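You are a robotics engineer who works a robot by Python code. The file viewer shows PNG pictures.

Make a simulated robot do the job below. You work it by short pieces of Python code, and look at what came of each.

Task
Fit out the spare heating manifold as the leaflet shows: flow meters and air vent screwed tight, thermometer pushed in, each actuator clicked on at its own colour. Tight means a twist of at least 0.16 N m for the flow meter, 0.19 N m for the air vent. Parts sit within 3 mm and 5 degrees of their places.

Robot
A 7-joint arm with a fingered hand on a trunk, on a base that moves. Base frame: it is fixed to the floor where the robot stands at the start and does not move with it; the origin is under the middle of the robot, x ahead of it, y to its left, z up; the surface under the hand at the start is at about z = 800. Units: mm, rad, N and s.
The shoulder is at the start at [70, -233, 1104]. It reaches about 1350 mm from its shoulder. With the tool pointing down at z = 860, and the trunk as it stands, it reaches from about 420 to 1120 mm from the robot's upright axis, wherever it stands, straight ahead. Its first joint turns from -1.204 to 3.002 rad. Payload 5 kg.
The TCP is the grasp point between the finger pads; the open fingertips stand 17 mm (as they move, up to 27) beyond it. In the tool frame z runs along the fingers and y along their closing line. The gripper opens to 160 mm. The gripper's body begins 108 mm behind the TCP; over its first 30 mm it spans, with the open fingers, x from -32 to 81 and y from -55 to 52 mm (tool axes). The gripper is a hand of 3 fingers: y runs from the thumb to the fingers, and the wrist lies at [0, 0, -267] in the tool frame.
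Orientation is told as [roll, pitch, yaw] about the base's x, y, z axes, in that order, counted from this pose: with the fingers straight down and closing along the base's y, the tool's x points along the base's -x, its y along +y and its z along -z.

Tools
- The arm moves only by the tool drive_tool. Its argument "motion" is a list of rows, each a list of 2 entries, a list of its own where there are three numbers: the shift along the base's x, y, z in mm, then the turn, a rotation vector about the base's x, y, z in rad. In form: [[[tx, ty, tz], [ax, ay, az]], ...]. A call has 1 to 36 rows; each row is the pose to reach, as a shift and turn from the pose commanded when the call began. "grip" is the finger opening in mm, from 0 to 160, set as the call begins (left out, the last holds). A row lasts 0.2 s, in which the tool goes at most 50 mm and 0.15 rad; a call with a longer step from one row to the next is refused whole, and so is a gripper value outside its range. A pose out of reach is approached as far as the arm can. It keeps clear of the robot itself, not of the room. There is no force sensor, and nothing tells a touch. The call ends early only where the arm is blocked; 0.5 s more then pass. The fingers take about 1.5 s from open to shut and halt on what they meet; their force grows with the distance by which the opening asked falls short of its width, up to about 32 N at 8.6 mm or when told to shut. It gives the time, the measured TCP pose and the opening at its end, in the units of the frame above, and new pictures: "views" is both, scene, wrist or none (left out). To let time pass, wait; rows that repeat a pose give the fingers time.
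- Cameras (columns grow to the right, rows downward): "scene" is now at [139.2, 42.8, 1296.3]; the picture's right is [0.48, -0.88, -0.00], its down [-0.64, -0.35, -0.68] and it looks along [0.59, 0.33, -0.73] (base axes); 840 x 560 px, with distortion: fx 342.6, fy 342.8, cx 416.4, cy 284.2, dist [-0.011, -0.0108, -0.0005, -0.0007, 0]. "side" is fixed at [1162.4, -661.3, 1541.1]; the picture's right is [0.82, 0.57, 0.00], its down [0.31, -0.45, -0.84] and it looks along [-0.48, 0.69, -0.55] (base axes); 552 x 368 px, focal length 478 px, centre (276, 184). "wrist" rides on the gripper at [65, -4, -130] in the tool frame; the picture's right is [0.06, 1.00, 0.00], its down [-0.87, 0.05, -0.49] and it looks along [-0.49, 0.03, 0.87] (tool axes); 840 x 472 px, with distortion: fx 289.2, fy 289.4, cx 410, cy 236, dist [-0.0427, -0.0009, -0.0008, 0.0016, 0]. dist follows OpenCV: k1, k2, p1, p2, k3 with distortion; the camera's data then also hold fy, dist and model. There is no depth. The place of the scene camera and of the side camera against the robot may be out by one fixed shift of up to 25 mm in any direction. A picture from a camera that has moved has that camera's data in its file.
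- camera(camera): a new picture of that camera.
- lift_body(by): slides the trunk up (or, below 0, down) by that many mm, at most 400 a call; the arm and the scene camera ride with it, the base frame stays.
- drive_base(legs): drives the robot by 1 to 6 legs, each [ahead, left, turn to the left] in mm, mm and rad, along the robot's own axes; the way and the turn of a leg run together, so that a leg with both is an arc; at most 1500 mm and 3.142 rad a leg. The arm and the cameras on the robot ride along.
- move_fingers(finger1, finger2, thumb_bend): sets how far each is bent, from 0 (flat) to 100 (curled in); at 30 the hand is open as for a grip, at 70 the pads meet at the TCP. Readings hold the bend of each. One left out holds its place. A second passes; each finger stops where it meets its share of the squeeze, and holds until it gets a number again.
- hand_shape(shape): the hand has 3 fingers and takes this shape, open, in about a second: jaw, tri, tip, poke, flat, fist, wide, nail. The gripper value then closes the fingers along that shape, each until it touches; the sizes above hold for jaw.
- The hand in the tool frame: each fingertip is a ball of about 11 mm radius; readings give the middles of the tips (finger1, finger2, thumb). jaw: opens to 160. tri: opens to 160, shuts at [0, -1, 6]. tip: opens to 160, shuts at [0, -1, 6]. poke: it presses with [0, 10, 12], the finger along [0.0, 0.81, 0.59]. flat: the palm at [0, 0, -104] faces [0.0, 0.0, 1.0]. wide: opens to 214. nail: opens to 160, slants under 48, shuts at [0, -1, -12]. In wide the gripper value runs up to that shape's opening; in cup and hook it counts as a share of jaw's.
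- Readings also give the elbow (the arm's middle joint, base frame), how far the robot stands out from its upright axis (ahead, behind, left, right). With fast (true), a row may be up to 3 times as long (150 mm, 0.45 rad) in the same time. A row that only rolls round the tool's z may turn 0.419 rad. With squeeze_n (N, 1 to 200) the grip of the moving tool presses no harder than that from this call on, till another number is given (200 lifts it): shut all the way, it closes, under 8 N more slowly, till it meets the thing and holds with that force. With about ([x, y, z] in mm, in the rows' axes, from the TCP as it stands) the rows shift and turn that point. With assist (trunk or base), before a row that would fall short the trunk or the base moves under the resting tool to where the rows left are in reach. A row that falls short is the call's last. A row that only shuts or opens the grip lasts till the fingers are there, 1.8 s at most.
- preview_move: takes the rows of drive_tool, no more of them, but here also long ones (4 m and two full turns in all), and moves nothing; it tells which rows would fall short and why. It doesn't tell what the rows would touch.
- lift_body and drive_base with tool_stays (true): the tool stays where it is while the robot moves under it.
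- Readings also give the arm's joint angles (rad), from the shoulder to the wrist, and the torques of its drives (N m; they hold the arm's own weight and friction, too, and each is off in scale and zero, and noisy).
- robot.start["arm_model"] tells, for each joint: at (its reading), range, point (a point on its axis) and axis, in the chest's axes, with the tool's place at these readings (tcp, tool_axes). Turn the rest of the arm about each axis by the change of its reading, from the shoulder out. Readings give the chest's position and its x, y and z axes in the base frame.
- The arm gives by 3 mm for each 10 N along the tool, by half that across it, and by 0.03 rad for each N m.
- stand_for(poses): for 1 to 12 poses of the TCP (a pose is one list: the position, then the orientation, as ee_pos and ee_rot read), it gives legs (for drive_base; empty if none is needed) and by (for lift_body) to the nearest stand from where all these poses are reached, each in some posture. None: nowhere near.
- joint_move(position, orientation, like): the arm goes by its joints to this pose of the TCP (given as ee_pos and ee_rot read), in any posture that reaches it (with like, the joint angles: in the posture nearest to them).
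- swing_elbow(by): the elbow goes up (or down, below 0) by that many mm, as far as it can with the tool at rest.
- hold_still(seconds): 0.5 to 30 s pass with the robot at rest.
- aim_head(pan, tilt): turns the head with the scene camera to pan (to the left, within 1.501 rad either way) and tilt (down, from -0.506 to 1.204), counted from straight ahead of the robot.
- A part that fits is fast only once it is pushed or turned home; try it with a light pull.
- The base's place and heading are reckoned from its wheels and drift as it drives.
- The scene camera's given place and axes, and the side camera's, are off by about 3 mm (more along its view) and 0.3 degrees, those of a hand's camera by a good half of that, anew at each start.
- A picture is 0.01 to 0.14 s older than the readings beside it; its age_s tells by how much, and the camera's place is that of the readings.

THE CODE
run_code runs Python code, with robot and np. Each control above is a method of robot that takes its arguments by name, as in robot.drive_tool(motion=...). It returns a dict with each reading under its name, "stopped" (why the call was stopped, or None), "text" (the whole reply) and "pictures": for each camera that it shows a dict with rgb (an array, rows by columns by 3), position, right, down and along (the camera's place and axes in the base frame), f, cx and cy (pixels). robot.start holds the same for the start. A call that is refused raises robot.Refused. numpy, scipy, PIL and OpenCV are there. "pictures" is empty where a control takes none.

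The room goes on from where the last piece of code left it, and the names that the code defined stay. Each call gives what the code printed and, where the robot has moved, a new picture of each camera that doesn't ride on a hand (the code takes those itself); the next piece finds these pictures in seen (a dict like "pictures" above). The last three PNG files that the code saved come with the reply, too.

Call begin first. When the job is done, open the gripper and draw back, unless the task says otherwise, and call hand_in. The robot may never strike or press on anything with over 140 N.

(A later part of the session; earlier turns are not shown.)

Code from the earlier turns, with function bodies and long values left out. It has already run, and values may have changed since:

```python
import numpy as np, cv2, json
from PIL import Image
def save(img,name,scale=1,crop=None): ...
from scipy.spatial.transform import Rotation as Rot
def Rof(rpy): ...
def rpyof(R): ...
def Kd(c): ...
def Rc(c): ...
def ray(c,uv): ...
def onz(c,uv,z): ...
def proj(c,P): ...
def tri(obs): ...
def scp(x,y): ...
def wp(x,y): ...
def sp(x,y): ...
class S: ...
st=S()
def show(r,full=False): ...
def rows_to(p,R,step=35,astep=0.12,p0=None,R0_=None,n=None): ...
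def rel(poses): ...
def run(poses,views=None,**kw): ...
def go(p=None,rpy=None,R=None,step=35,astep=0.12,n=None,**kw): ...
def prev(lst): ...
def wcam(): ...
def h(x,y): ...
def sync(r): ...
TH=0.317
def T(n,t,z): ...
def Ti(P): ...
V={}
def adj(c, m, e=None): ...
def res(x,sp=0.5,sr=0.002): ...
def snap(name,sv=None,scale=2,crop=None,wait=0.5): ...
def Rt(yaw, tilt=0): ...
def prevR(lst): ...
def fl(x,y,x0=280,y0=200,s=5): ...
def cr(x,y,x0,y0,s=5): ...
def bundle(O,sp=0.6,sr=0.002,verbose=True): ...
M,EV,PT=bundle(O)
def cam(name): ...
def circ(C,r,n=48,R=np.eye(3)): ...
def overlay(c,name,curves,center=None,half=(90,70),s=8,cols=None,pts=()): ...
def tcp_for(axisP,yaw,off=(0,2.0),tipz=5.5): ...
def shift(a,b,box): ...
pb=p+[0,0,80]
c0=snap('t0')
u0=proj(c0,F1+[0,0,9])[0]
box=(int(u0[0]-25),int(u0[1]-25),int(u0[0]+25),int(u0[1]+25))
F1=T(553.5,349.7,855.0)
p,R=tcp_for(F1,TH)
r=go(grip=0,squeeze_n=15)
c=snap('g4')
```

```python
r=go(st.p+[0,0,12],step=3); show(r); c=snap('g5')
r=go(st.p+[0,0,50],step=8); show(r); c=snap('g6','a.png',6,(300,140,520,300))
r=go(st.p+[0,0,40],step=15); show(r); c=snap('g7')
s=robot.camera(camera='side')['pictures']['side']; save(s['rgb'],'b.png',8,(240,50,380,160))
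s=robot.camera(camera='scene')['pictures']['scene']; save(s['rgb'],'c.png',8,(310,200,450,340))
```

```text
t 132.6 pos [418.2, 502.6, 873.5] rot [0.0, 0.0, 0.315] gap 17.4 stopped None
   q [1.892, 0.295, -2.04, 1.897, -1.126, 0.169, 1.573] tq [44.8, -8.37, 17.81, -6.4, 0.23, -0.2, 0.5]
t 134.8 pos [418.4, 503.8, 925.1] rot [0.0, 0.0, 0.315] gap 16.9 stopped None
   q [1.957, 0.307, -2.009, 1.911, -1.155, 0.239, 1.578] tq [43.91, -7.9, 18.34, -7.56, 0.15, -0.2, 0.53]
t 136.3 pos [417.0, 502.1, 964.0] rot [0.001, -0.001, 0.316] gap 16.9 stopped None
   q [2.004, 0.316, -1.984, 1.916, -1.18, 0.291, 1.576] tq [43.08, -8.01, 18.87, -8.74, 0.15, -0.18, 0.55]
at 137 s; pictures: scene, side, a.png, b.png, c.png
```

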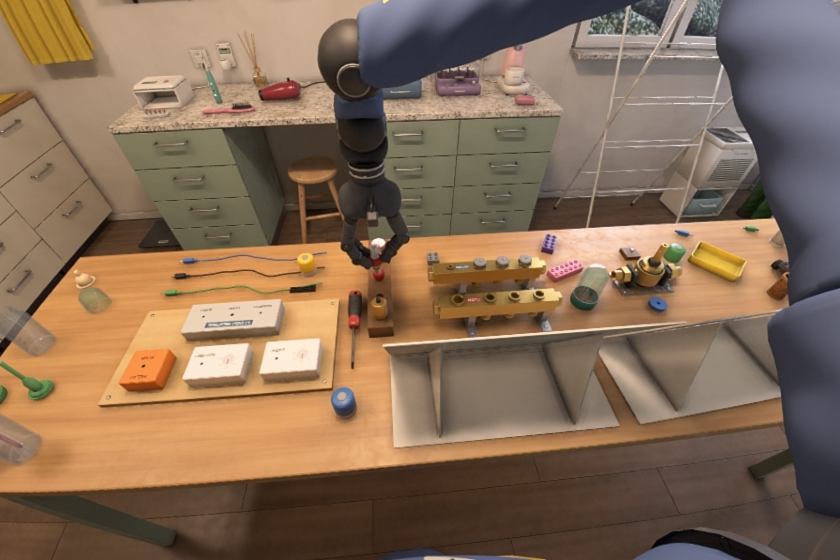

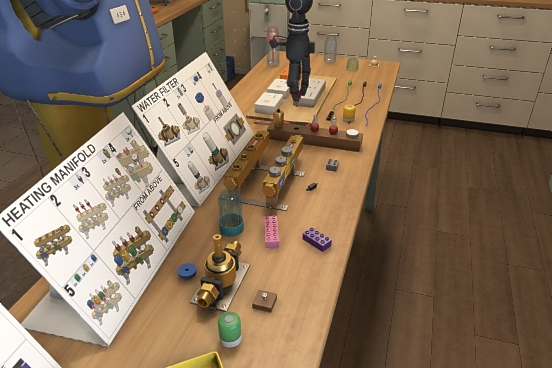

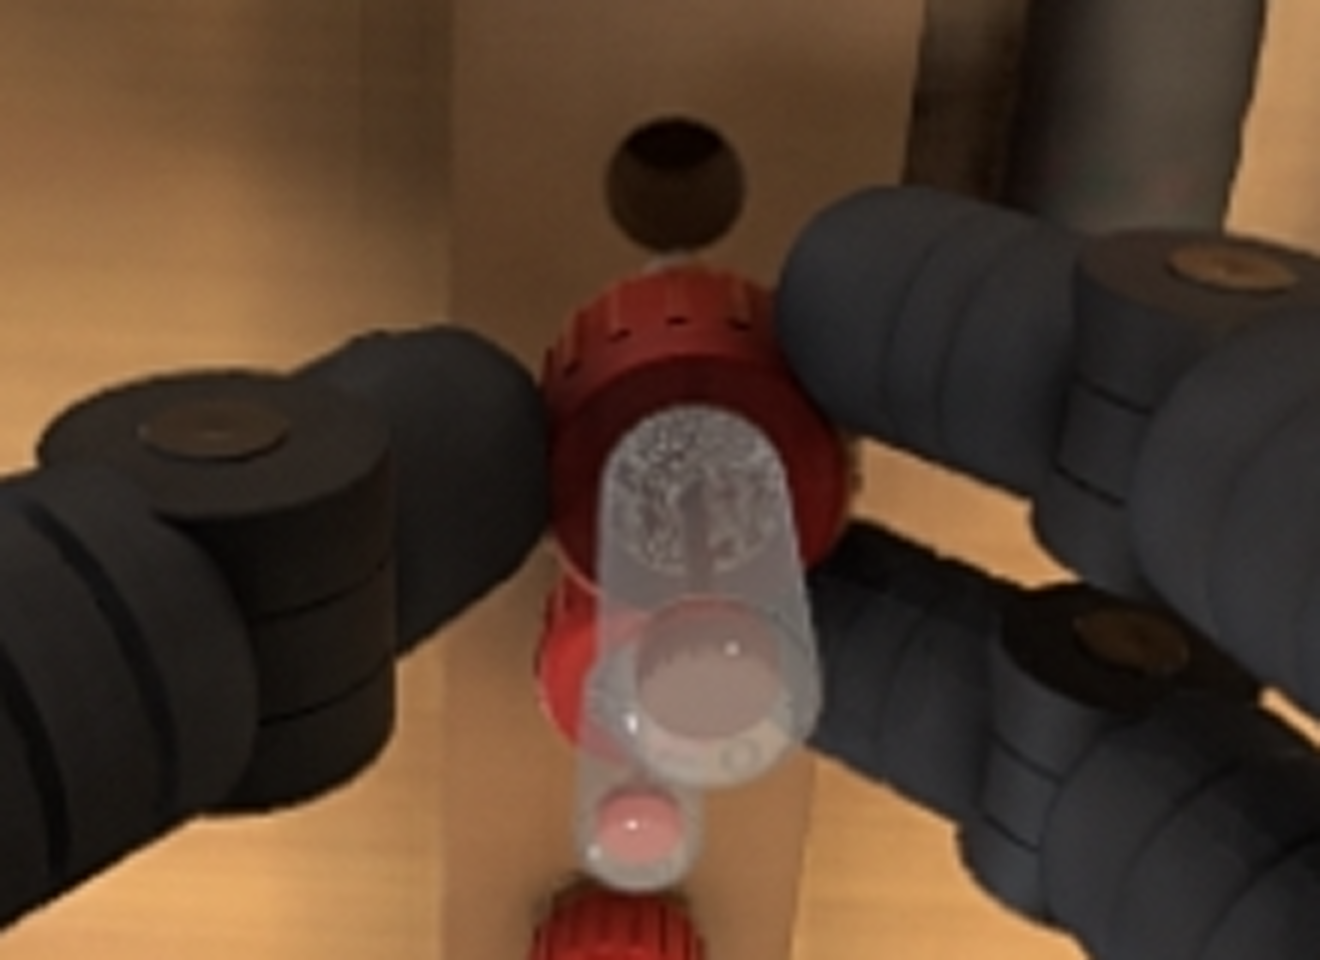

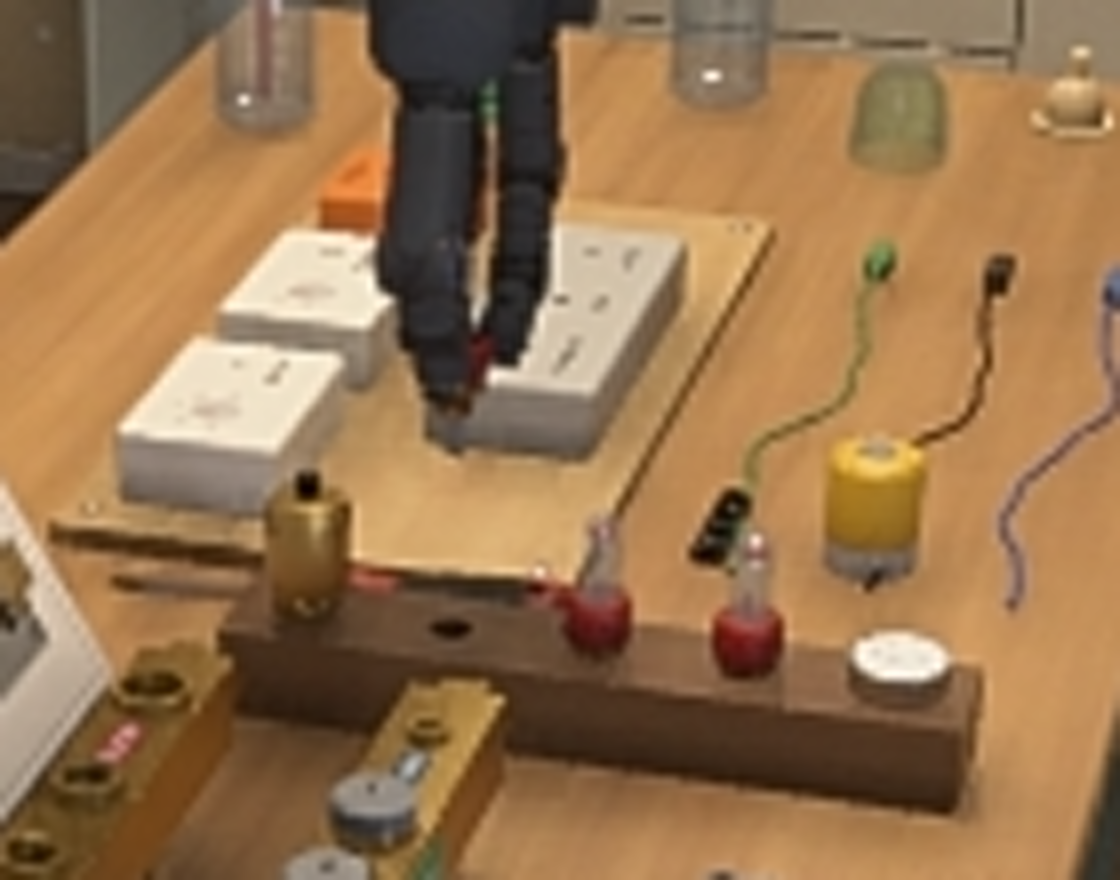

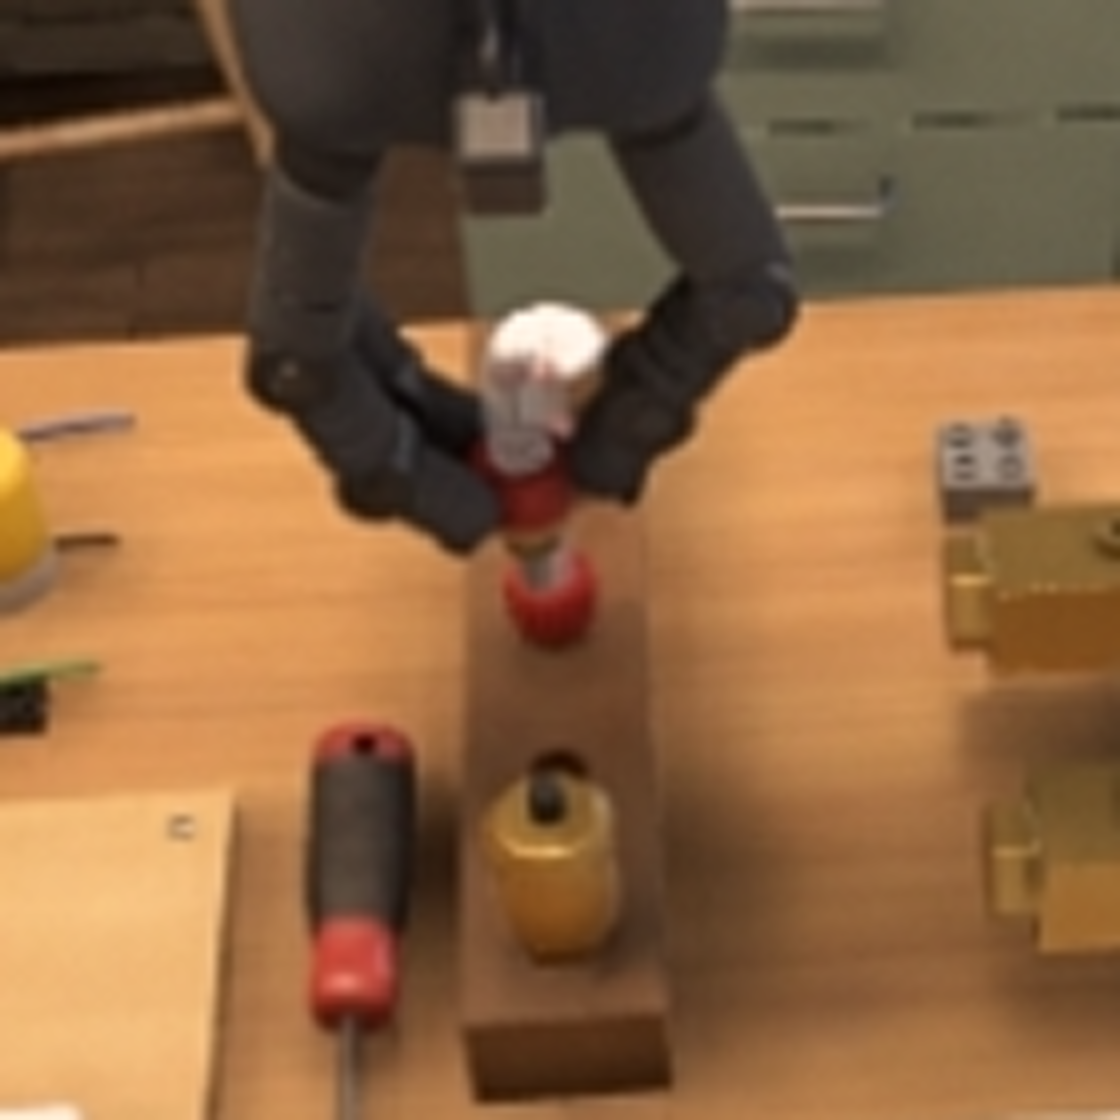

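```python
prevR([(T(520,300,1150),Rof([0,0,TH])),(T(350,250,1300),Rof([0,0,TH]))])
r=go(T(520,300,1150)); r=go(T(350,250,1300)); show(r)
def scene(name=None):
    c=robot.camera(camera='scene')['pictures']['scene']
    if name: V[name]=c
    return c
robot.aim_head(pan=-0.2,tilt=0.45)
def look(cname,P,sv,half=(60,60),s=8,name=None):
    c=robot.camera(camera=cname)['pictures'][cname]
    if name: V[name]=c
    u=proj(c,P)[0]; x0=int(max(0,u[0]-half[0])); y0=int(max(0,u[1]-half[1]))
    save(c['rgb'],sv,s,(x0,y0,x0+2*half[0],y0+2*half[1])); print(sv,'origin',x0,y0,'scale',s,'dist',np.linalg.norm(P-c['position']))
    return c
snap('hold0'); look('scene',st.p,'a.png',name='sh0',half=(75,65))
r=go(rpy=[0,0,TH+np.pi/2]); snap('hold90','c.png',6,(300,140,520,300)); look('scene',st.p,'b.png',name='sh90',half=(75,65))
```

```text
every row is in reach
fingertips at the last pose, as now bent (base frame): [[234.0, 360.0, 1295.0], [263.0, 369.0, 1295.0], [261.0, 328.0, 1297.0]]
t 140.5 pos [253.2, 347.1, 1300.9] rot [0.003, -0.005, 0.314] gap 16.8 stopped None
   q [2.618, 0.557, -1.829, 2.21, -1.278, 0.885, 1.674] tq [21.57, -16.29, 12.14, -16.32, 0.09, -0.28, 0.56]
a.png origin 333 242 scale 8 dist 370.42932672941987
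b.png origin 333 242 scale 8 dist 370.6649328816965
at 146 s; pictures: scene, side, a.png, c.png, b.png
```

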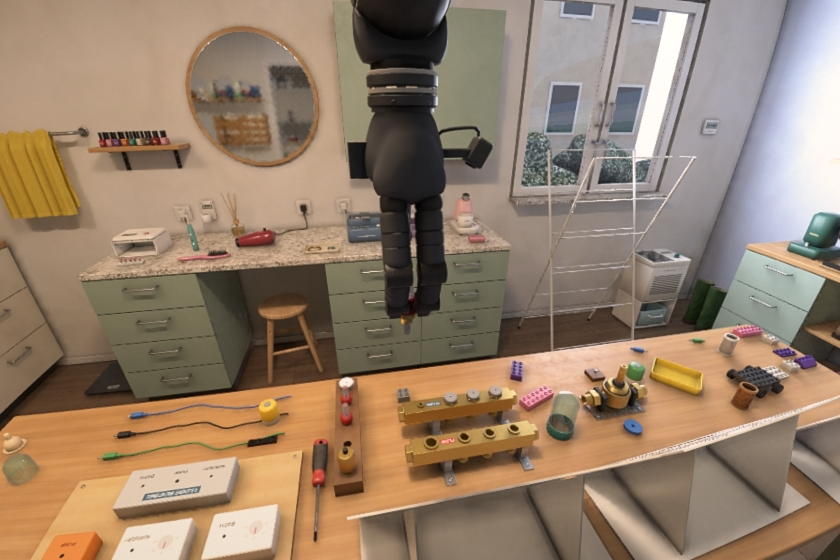

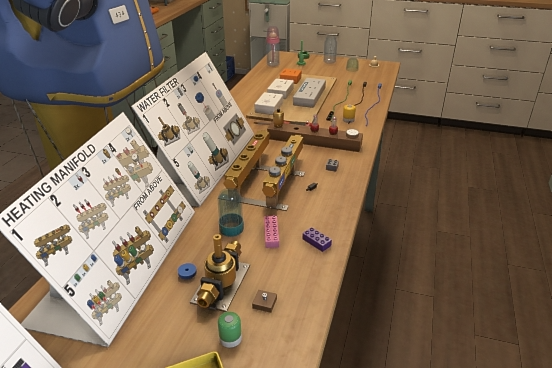

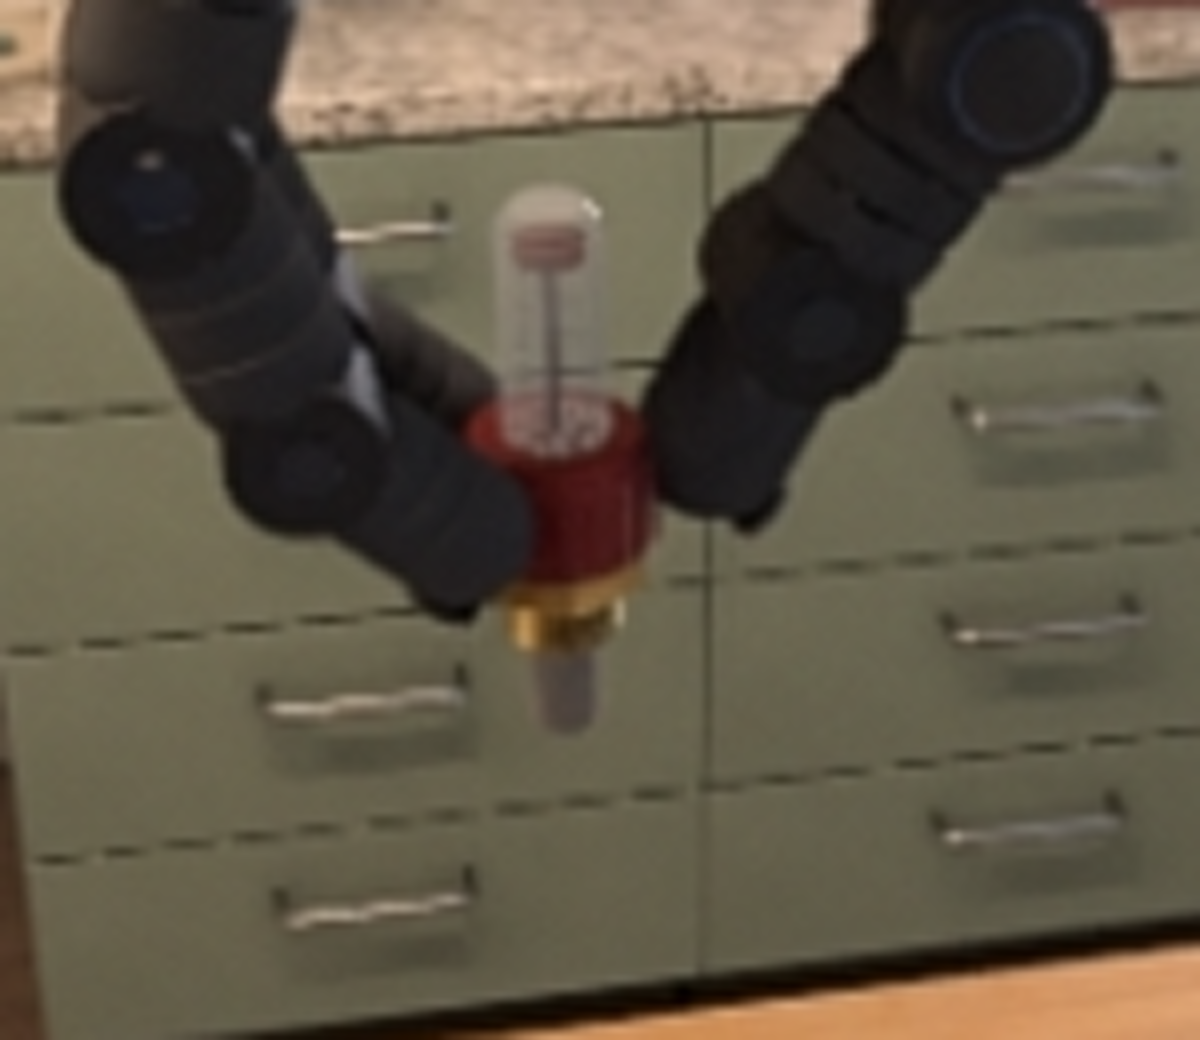

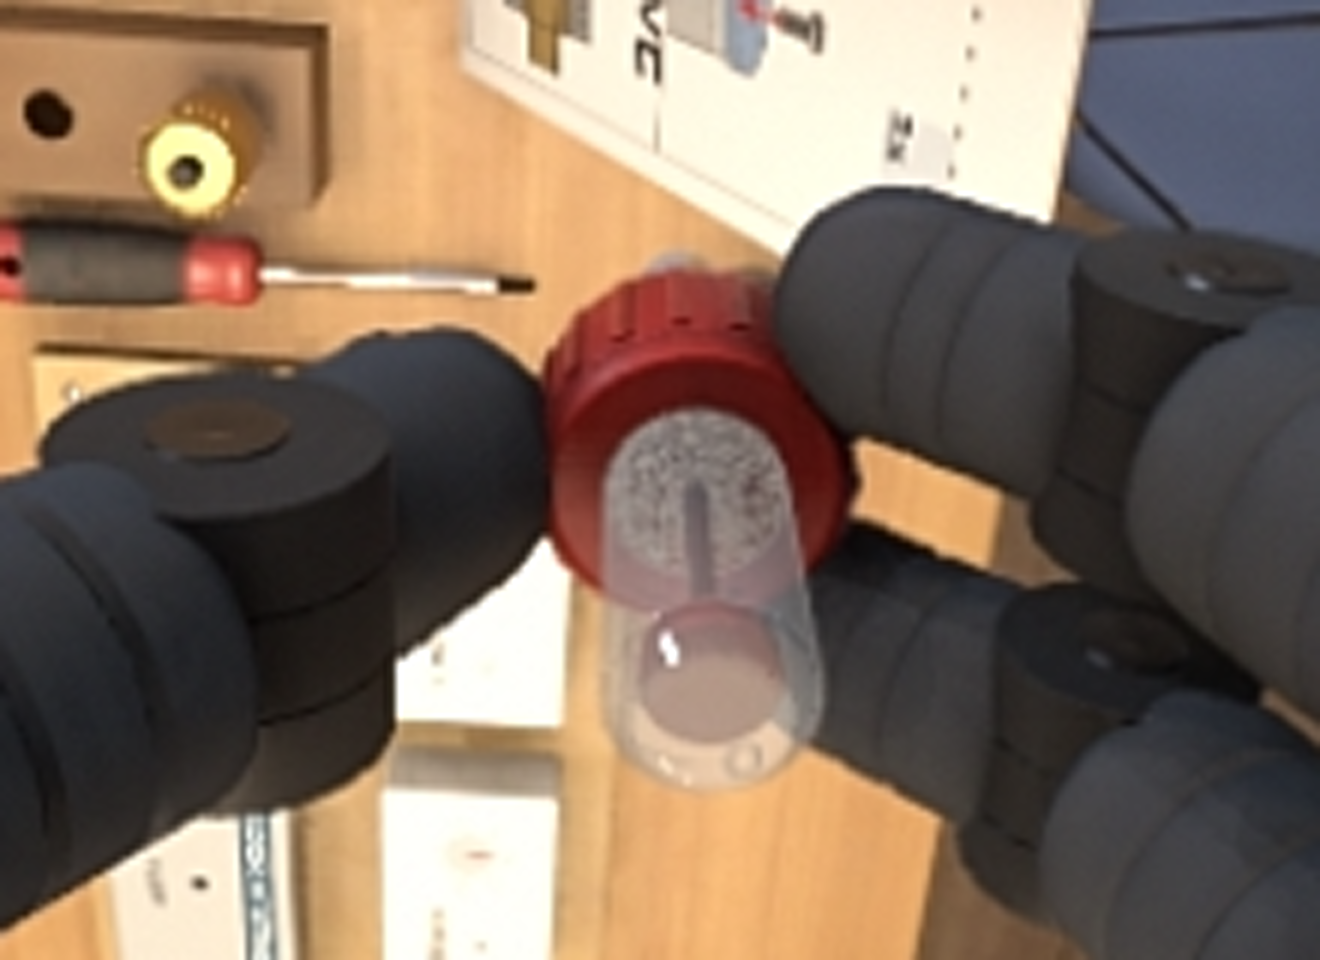

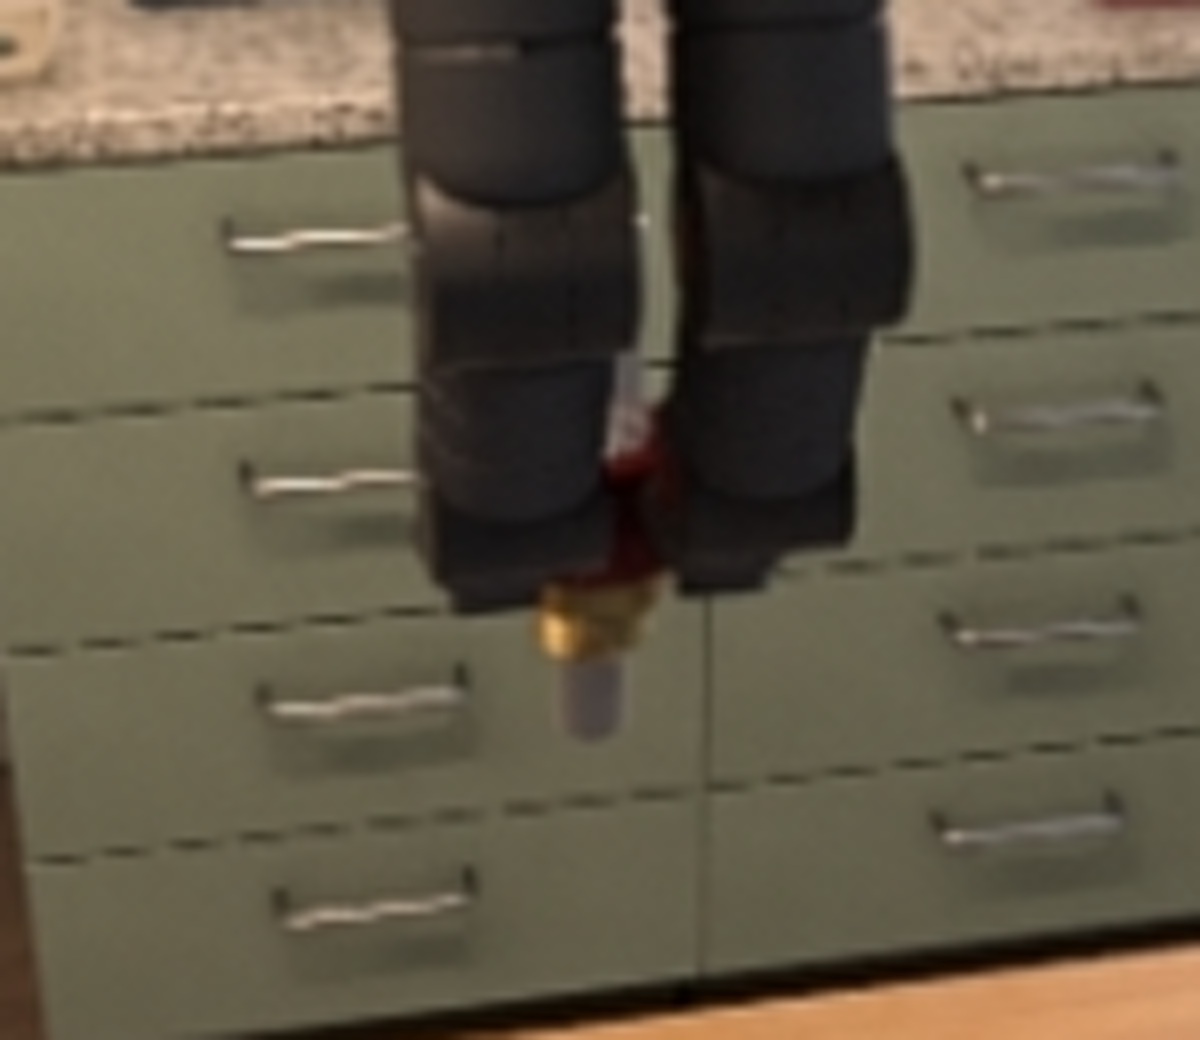

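```python
ks=[k for k in V if 'q' in V[k]]
PC=np.array([Rof(V[k]['ee_rot']).T@(V[k]['position']-V[k]['ee_pos']) for k in ks])
RCs=Rot.from_matrix(np.array([Rc(V[k])@Rof(V[k]['ee_rot']) for k in ks]))
print(len(ks),PC.mean(0),PC.std(0)); Rm=RCs.mean(); print(Rm.as_matrix()*1000,((RCs*Rm.inv()).as_rotvec()*1000).std(0))
def toolcam(c,m=None):
    d=dict(c); d['position']=PC.mean(0); d['right'],d['down'],d['along']=Rm.as_matrix()
    return adj(d,M if m is None else m)
for m in (np.zeros(6),M):
    ct=toolcam(V['hold90'],m)
    print('collar top',onz(ct,cr(696,492,300,140,6),-3.5),'float',onz(ct,cr(711,675,300,140,6),-31),'stem edge',onz(ct,cr(678,250,300,140,6),43))
    # fingertip balls in the open hand and in the 26 mm opening
    print(' f1',onz(ct,wp(689,289),5.7),'f2',onz(ct,wp(679,370),5.7),'th',onz(ct,wp(545,323),4.8))
```

```text
16 [  65.84   -3.12 -130.51] [0.85 0.75 0.85]
[[  61.57  998.1     0.32]
 [-869.48   53.79 -491.03]
 [-490.12   29.96  871.14]] [0.89 1.04 1.02]
collar top [ 2.64  3.48 -3.5 ] float [  2.54   4.06 -31.  ] stem edge [ 7.37  2.04 43.  ]
 f1 [15.57 24.51  5.7 ] f2 [-15.99  25.39   5.7 ] th [  0.55 -23.4    4.8 ]
collar top [ 1.91  3.8  -3.5 ] float [  2.15   4.33 -31.  ] stem edge [ 6.21  2.4  43.  ]
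 f1 [14.57 24.51  5.7 ] f2 [-16.54  25.4    5.7 ] th [ -0.25 -22.67   4.8 ]
at 146 s; pictures: none, as the robot has not moved
```

```python
ct=toolcam(V['g6']); print('rack hole in tool frame',onz(ct,cr(676,185,300,140,6),82.5), 'radius',np.linalg.norm(onz(ct,cr(607,185,300,140,6),82.5)-onz(ct,cr(746,185,300,140,6),82.5))/2)
robot.aim_head(pan=-0.35,tilt=0.8)
P1=PT['p1'].copy(); P1[2]=888
r=go(T(520,150,1200)); r=go(T(500,20,1050),rpy=[0,0,TH+np.pi/2]); 
def pose_for(P,yaw,off,R=None):
    R=Rof([0,0,yaw]) if R is None else R
    return np.array(P,float)-R@np.array(off,float),R
OFF=np.array([1.7,3.0])
def above(P,yaw,dz,name,sv,rr=(9,13.5)):
    p,R=pose_for(P,yaw,[OFF[0],OFF[1],dz]); r=go(p,R=R,step=20); c=snap(name); show(st.last)
    overlay(toolcam(c),sv,[circ([OFF[0],OFF[1],dz],q) for q in rr],half=(70,55),s=8)
above(P1,TH+np.pi/2,90,'a90','a.png')
above(P1,TH+np.pi-0.01,90,'a180','b.png')
above(P1,TH,90,'a0','c.png') if False else None
```

```text
rack hole in tool frame [ 1.17  2.78 82.5 ] radius 8.614785077199858
t 152.7 pos [460.6, 153.3, 979.1] rot [0.0, 0.0, 1.885] gap 16.8 stopped None
   q [2.267, 0.897, -2.288, 2.185, -1.222, 0.251, -0.387] tq [31.26, -26.47, 17.64, -6.77, 0.22, -0.22, 0.57]
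a.png origin 342 111 scale 8
t 156.6 pos [455.7, 154.2, 978.7] rot [-0.003, 0.002, -2.84] gap 16.8 stopped None
   q [2.265, 0.904, -2.279, 2.196, -1.227, 0.25, -1.939] tq [30.18, -25.22, 17.92, -7.95, 0.32, -0.32, 0.49]
b.png origin 342 111 scale 8
at 157 s; pictures: scene, side, a.png, b.png
```

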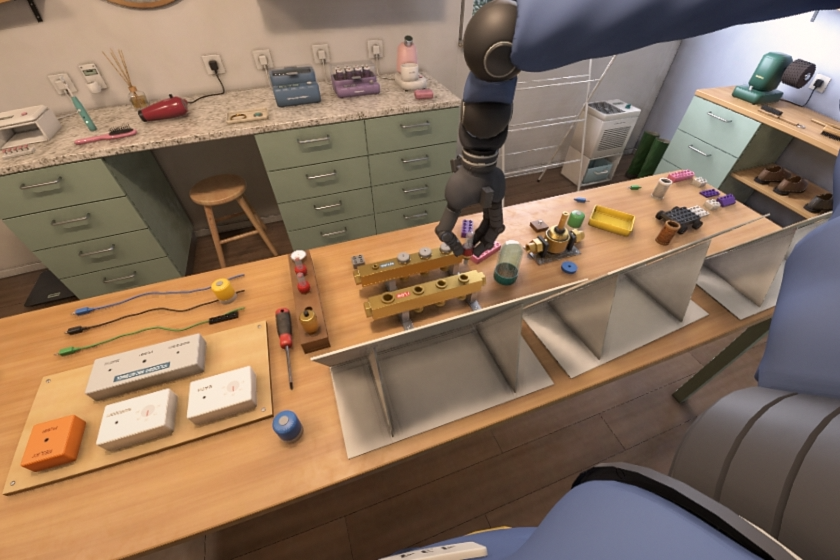

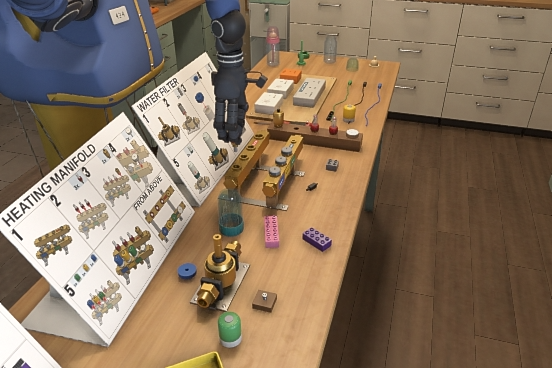

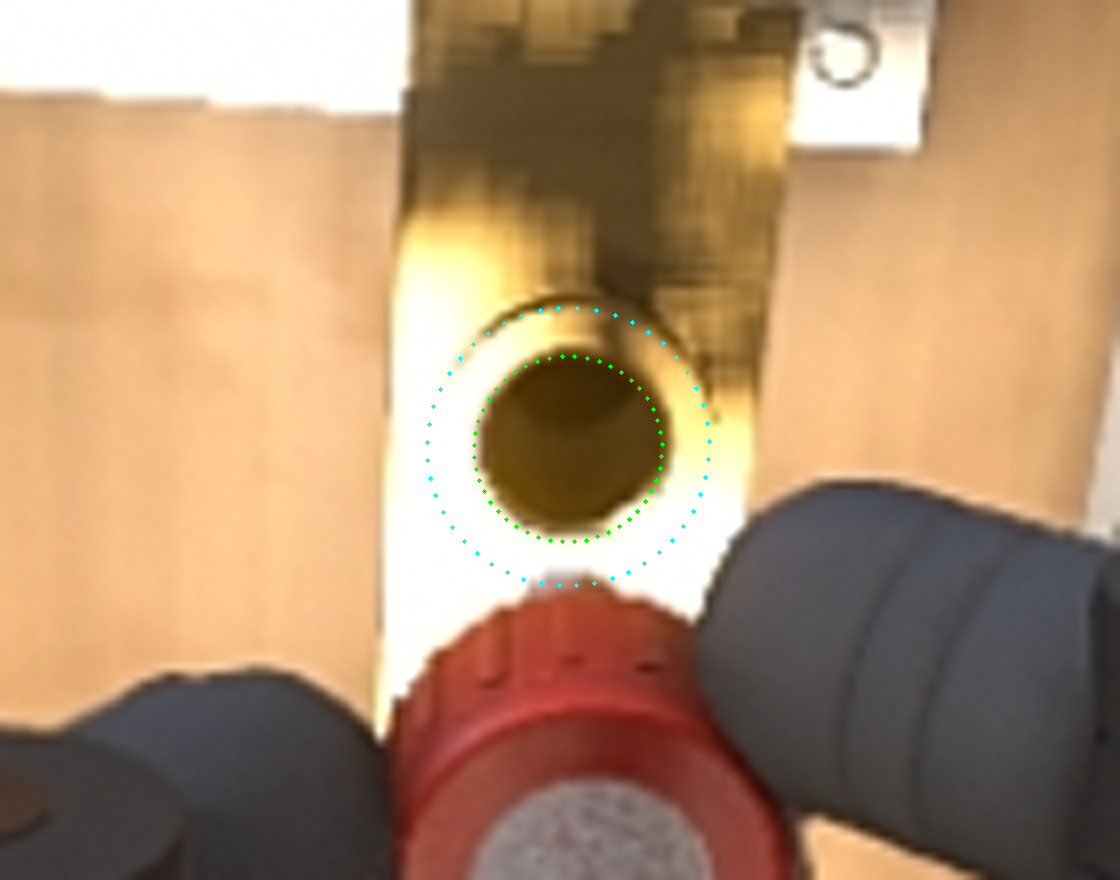

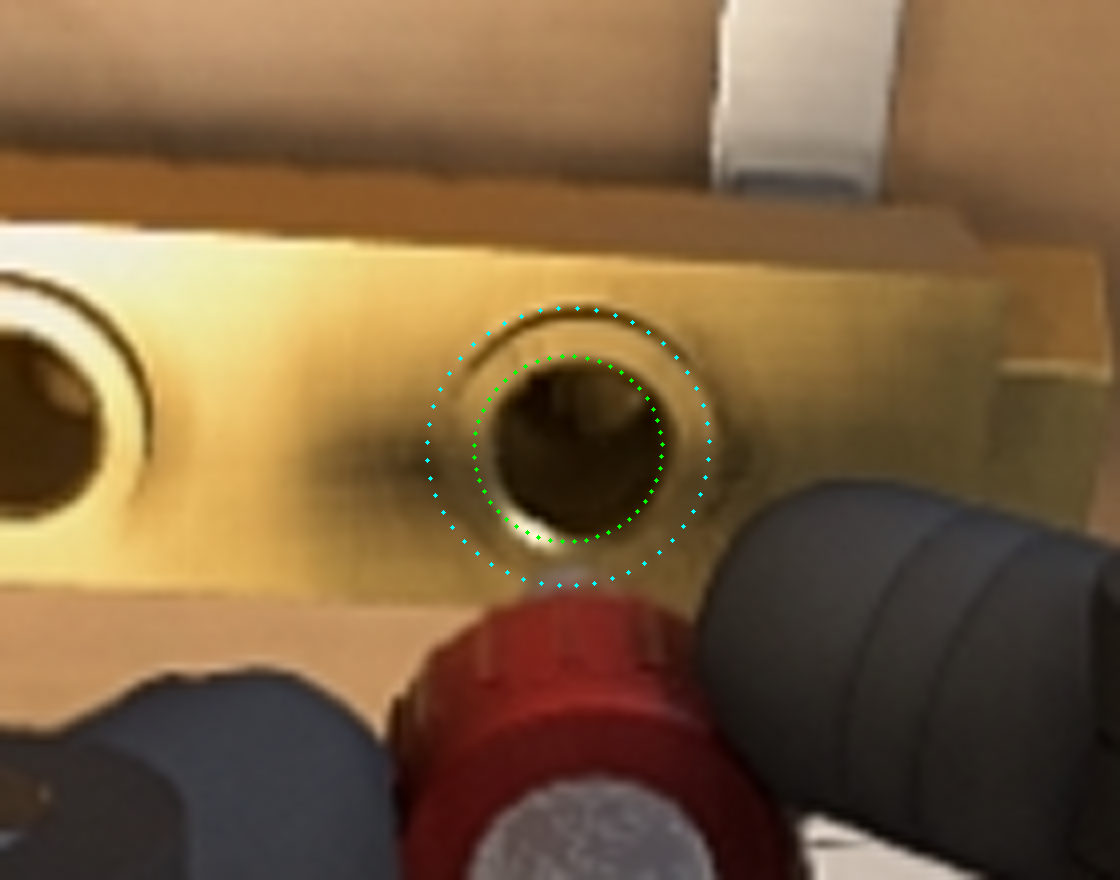

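```python
P1=T(482.4,1.1,888)
def align(a):
    a=np.array(a,float); a/=np.linalg.norm(a); v=np.cross(a,[0,0,1]); s=np.linalg.norm(v)
    return np.eye(3) if s<1e-9 else Rot.from_rotvec(v/s*np.arcsin(s)).as_matrix()
RC=align([-0.003,-0.022,1]); HP=np.array([1.6,3.0,20.0])   # hex underside in the tool frame
def fm_pose(P,yaw,hgt,RC_=None,HP_=None):
    R=Rof([0,0,yaw])@(RC if RC_ is None else RC_); return P+[0,0,hgt]-R@(HP if HP_ is None else HP_),R
def status(tag=''):
    r=st.last; print(tag,'err',Ti(np.array(r['ee_pos'])-st.p),'rot err',(Rot.from_matrix(Rof(r['ee_rot'])@st.R.T).as_rotvec()*1000).round(0),'z',r['ee_pos'][2],'gap',r['finger_gap'],'tq',r['joint torques'])
def tile(ims,name,cols=3):
    H=max(i.shape[0] for i in ims);W=max(i.shape[1] for i in ims); rows=(len(ims)+cols-1)//cols
    out=np.zeros((rows*H,cols*W,3),np.uint8)
    for k,i in enumerate(ims): out[(k//cols)*H:(k//cols)*H+i.shape[0],(k%cols)*W:(k%cols)*W+i.shape[1]]=i
    Image.fromarray(out).save(name)
def crop(c,box=(355,135,475,285),s=4,txt=None):
    x0,y0,x1,y1=box; im=cv2.resize(c['rgb'][y0:y1,x0:x1],None,fx=s,fy=s,interpolation=cv2.INTER_CUBIC).copy()
    if txt is not None: cv2.putText(im,str(txt),(5,22),cv2.FONT_HERSHEY_SIMPLEX,0.7,(0,255,0),2)
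    return im
yaw=TH+np.pi-0.01; ims=[]
for hg in (35,24,16,11,8,6):
    p,R=fm_pose(P1,yaw,hg); go(p,R=R,step=4 if hg<30 else 15); c=snap('i%d'%hg); status(hg); ims.append(crop(c,txt=hg))
tile(ims,'a.png')
```

```text
35 err [ 1.33 -0.43  0.78] rot err [ 0. -1.  4.] z 943.7 gap 16.8 tq [31.15, -23.54, 17.11, -6.86, 0.23, -0.2, 0.58]
24 err [ 0.51 -0.37  1.78] rot err [-0.  1.  4.] z 933.7 gap 16.8 tq [31.24, -23.48, 18.03, -6.62, 0.13, -0.39, 0.47]
16 err [-0.35 -0.09  1.18] rot err [ 0. -1.  4.] z 925.1 gap 16.8 tq [32.47, -22.36, 17.14, -6.33, 0.08, -0.21, 0.45]
11 err [0.85 0.36 0.78] rot err [-0.  1.  4.] z 919.7 gap 16.8 tq [32.0, -22.64, 17.63, -6.27, 0.13, -0.3, 0.41]
8 err [ 0.2  -1.64  0.98] rot err [ 0. -1.  4.] z 916.9 gap 16.8 tq [32.49, -22.42, 17.78, -4.61, -0.05, 0.04, 0.57]
6 err [ 0.16 -0.78  1.18] rot err [ 0. -1.  4.] z 915.1 gap 16.8 tq [30.91, -23.3, 16.25, -4.65, 0.3, 0.07, 0.49]
at 164 s; pictures: scene, side, a.png
```

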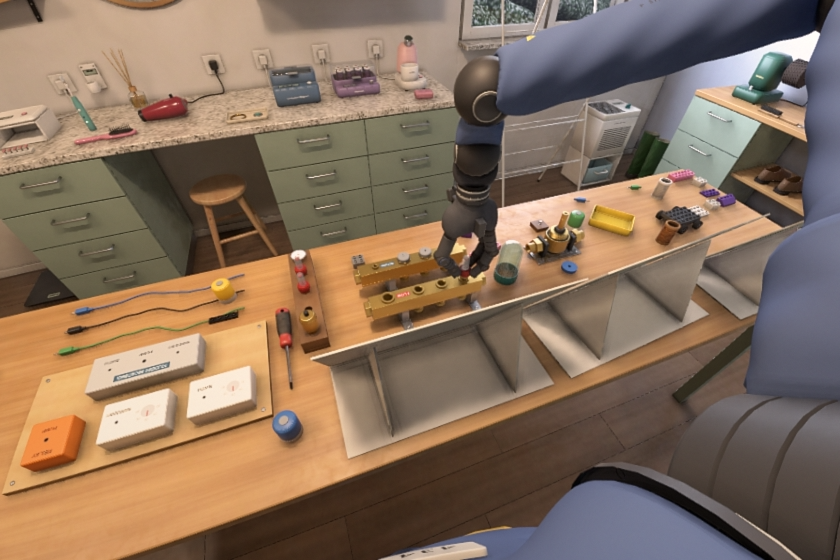

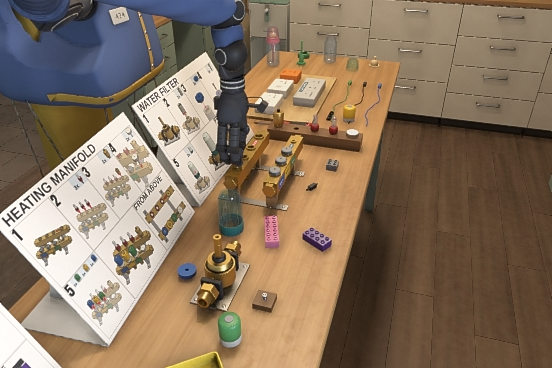

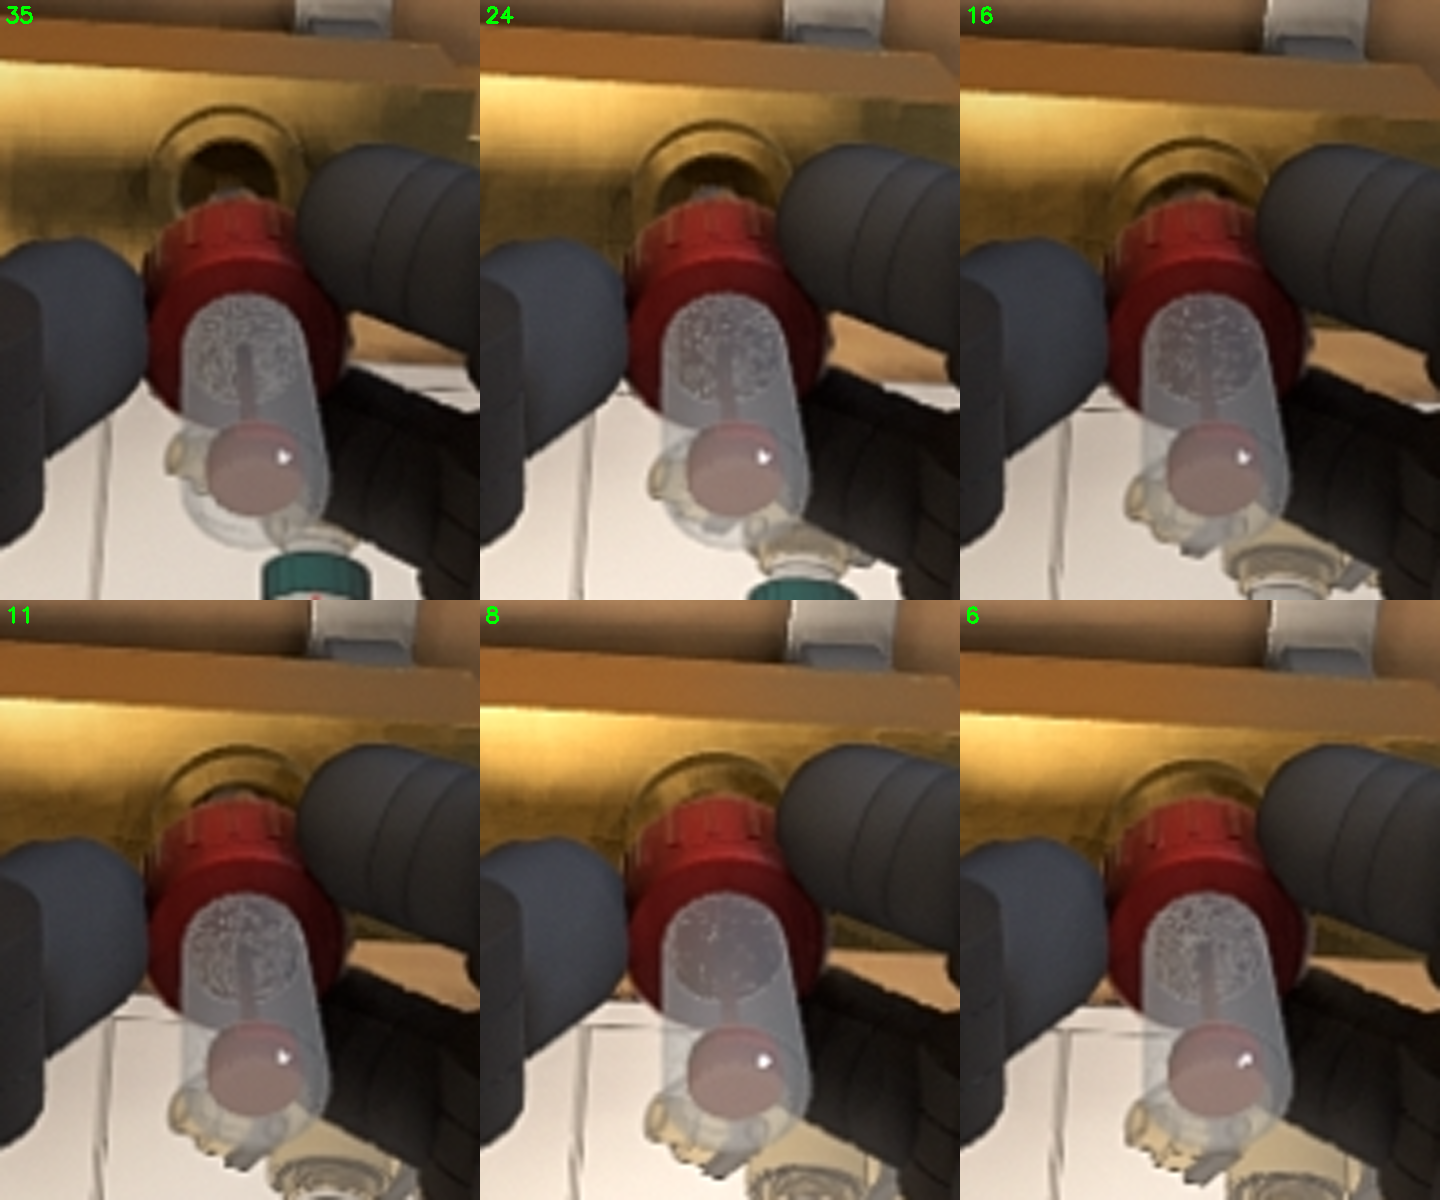

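```python
AM=robot.start['arm_model']
def fk(q):
    Rm_=np.eye(3); t=np.zeros(3); ax=[];pt=[]
    for i in range(7):
        a=np.array(AM['axis'][i],float);a/=np.linalg.norm(a); p=np.array(AM['point'][i],float)
        aw=Rm_@a; pw=Rm_@p+t; ax.append(aw);pt.append(pw)
        Ri=Rot.from_rotvec(aw*(q[i]-AM['at'][i])).as_matrix(); Rm_=Ri@Rm_; t=Ri@(t-pw)+pw
    return Rm_@np.array(AM['tcp'])+t,np.array(ax),np.array(pt)
def jac(q):
    tcp,ax,pt=fk(q); return np.array([np.concatenate([np.cross(a,(tcp-p)/1000),a]) for a,p in zip(ax,pt)])  # 7x6, chest axes
def tq(n=4):
    L=[]
    for i in range(n):
        r=robot.hold_still(seconds=0.5); L.append(r['joint torques'])
    st.last=r; return np.mean(L,0),np.std(L,0)
SIG=np.array([0.9,0.9,0.7,0.4,0.09,0.07,0.05])
def force(tau,tau0):
    J=jac(st.last['joint angles']); A=J[:,[0,1,2,5]]/SIG[:,None]
    return -np.linalg.lstsq(A,(np.array(tau)-tau0)/SIG,rcond=None)[0]   # force on the tool (n,t,z) and moment about z
tau0=np.array([32.0,-22.5,17.5,-6.25,0.13,-0.3,0.47])
print(jac(st.last['joint angles']).round(2))
ims=[]
for hg in (6,4.5,3):
    p,R=fm_pose(P1,yaw,hg); go(p,R=R); m,s_=tq(6); c=snap('i%d'%hg); status(hg); print('   mean',m,'sd',s_,'F',force(m,tau0)); ims.append(crop(c,txt=hg))
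tile(ims,'a.png')
```

```text
[[ 0.33  0.    0.54  0.   -1.    0.  ]
 [-0.08 -0.27 -0.05  0.55 -0.   -0.84]
 [ 0.29  0.36  0.37  0.52 -0.78  0.35]
 [-0.51  0.2  -0.09  0.01  0.41  0.91]
 [ 0.13  0.33 -0.01  0.92 -0.36  0.15]
 [-0.25  0.1  -0.01  0.37  0.93 -0.02]
 [-0.   -0.    0.    0.01 -0.03 -1.  ]]
6 err [ 0.26 -0.82  1.18] rot err [ 0. -1.  4.] z 915.1 gap 16.8 tq [30.09, -23.02, 16.15, -5.0, 0.32, -0.07, 0.54]
   mean [ 30.61 -22.48  16.14  -4.74   0.34  -0.03   0.49] sd [0.33 0.3  0.36 0.41 0.05 0.05 0.06] F [ 0.82 -0.85  3.32  0.02]
4.5 err [ 0.13 -0.88  2.48] rot err [ 3. -1.  4.] z 914.9 gap 17.0 tq [28.06, -22.28, 14.51, -3.54, -0.05, 0.31, 0.51]
   mean [ 28.1  -21.56  14.37  -3.98   0.     0.26   0.53] sd [0.42 0.46 0.39 0.38 0.05 0.08 0.03] F [ 2.12 -0.3   6.85  0.05]
3 err [ 0.19 -0.37  3.68] rot err [-4. -2.  2.] z 914.6 gap 17.2 tq [27.87, -22.95, 14.57, -4.79, 0.52, 0.11, 0.5]
   mean [ 27.04 -22.72  14.47  -3.94   0.75   0.14   0.53] sd [0.57 0.38 0.28 0.3  0.14 0.06 0.06] F [ 0.95 -1.99  9.35  0.05]
at 175 s; pictures: scene, side, a.png
```

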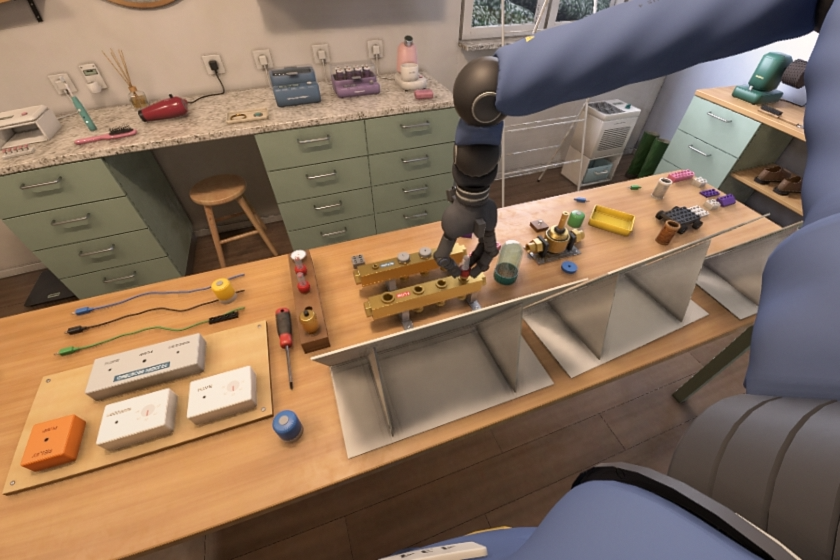

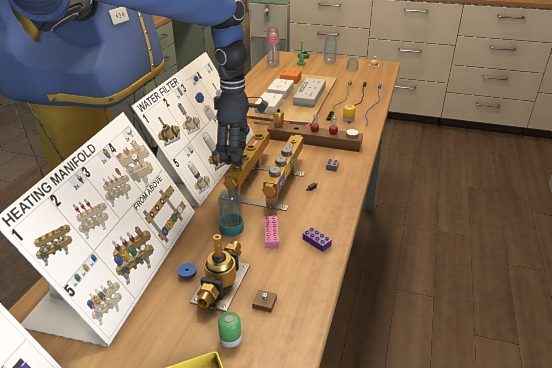

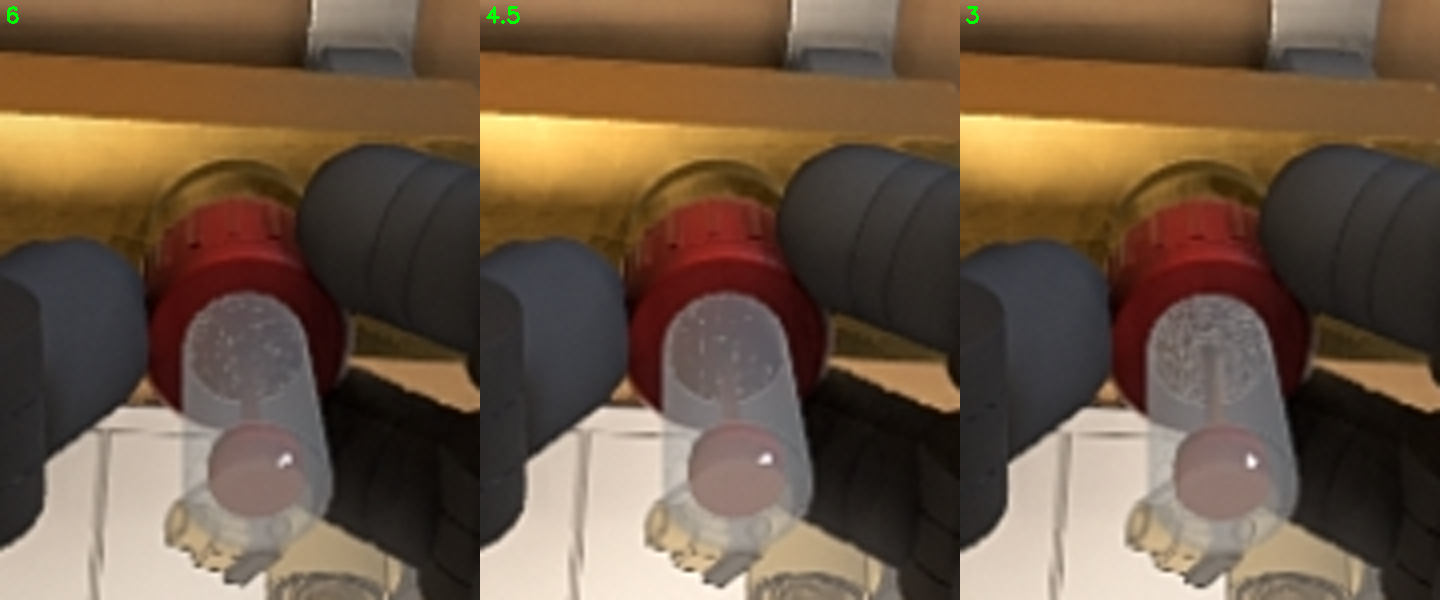

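```python
def turn(P,y0,y1,h0,h1,astep=0.1,**kw):
    n=max(1,int(np.ceil(abs(y1-y0)/astep)))
    return run([fm_pose(P,y0+(y1-y0)*k/n,h0+(h1-h0)*k/n) for k in range(1,n+1)],**kw)
def report(tag,n=3):
    m,s_=tq(n); r=st.last
    print(tag,'z %.1f'%r['ee_pos'][2],'err',Ti(np.array(r['ee_pos'])-st.p),'rot',(Rot.from_matrix(Rof(r['ee_rot'])@st.R.T).as_rotvec()*1000).round(0),'gap',r['finger_gap'],'F',force(m,tau0),'t7 %.2f'%m[6],'q7',r['joint angles'][6])
    return m
hg=4.5; p,R=fm_pose(P1,yaw,hg); go(p,R=R); ims=[]
for k in range(6):
    r=turn(P1,yaw,yaw-0.5,hg,hg); yaw-=0.5
    m=report('yaw %.2f'%(yaw-TH)); ims.append(crop(snap('x'),txt='%.2f'%(yaw-TH)))
    if m[6]>0.72: break
tile(ims,'a.png')
```

```text
yaw 2.63 z 914.6 err [ 0.49 -0.28  2.18] rot [-3.  1. -1.] gap 17.1 F [ 2.56 -2.2   3.78  0.04] t7 0.52 q7 -1.44
yaw 2.13 z 914.5 err [-0.55 -0.9   2.08] rot [ 0. -4. -2.] gap 17.1 F [ 1.42 -3.67  6.11  0.12] t7 0.60 q7 -0.953
yaw 1.63 z 915.0 err [ 0.5  -1.35  2.58] rot [-1.  2.  1.] gap 16.9 F [ 0.71 -3.54  4.74  0.1 ] t7 0.57 q7 -0.469
yaw 1.13 z 914.2 err [-0.43  0.41  1.78] rot [-7.  1.  1.] gap 17.3 F [-1.9  -2.81  4.81  0.09] t7 0.57 q7 0.019
yaw 0.63 z 915.4 err [-0.13  0.5   2.98] rot [-8.  3.  6.] gap 17.3 F [-2.22 -2.85  5.55  0.05] t7 0.53 q7 0.506
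yaw 0.13 z 914.6 err [ 0.52 -0.32  2.18] rot [-3.  2.  1.] gap 17.7 F [-1.76 -2.    4.49  0.06] t7 0.54 q7 1.009
at 196 s; pictures: scene, side, a.png
```

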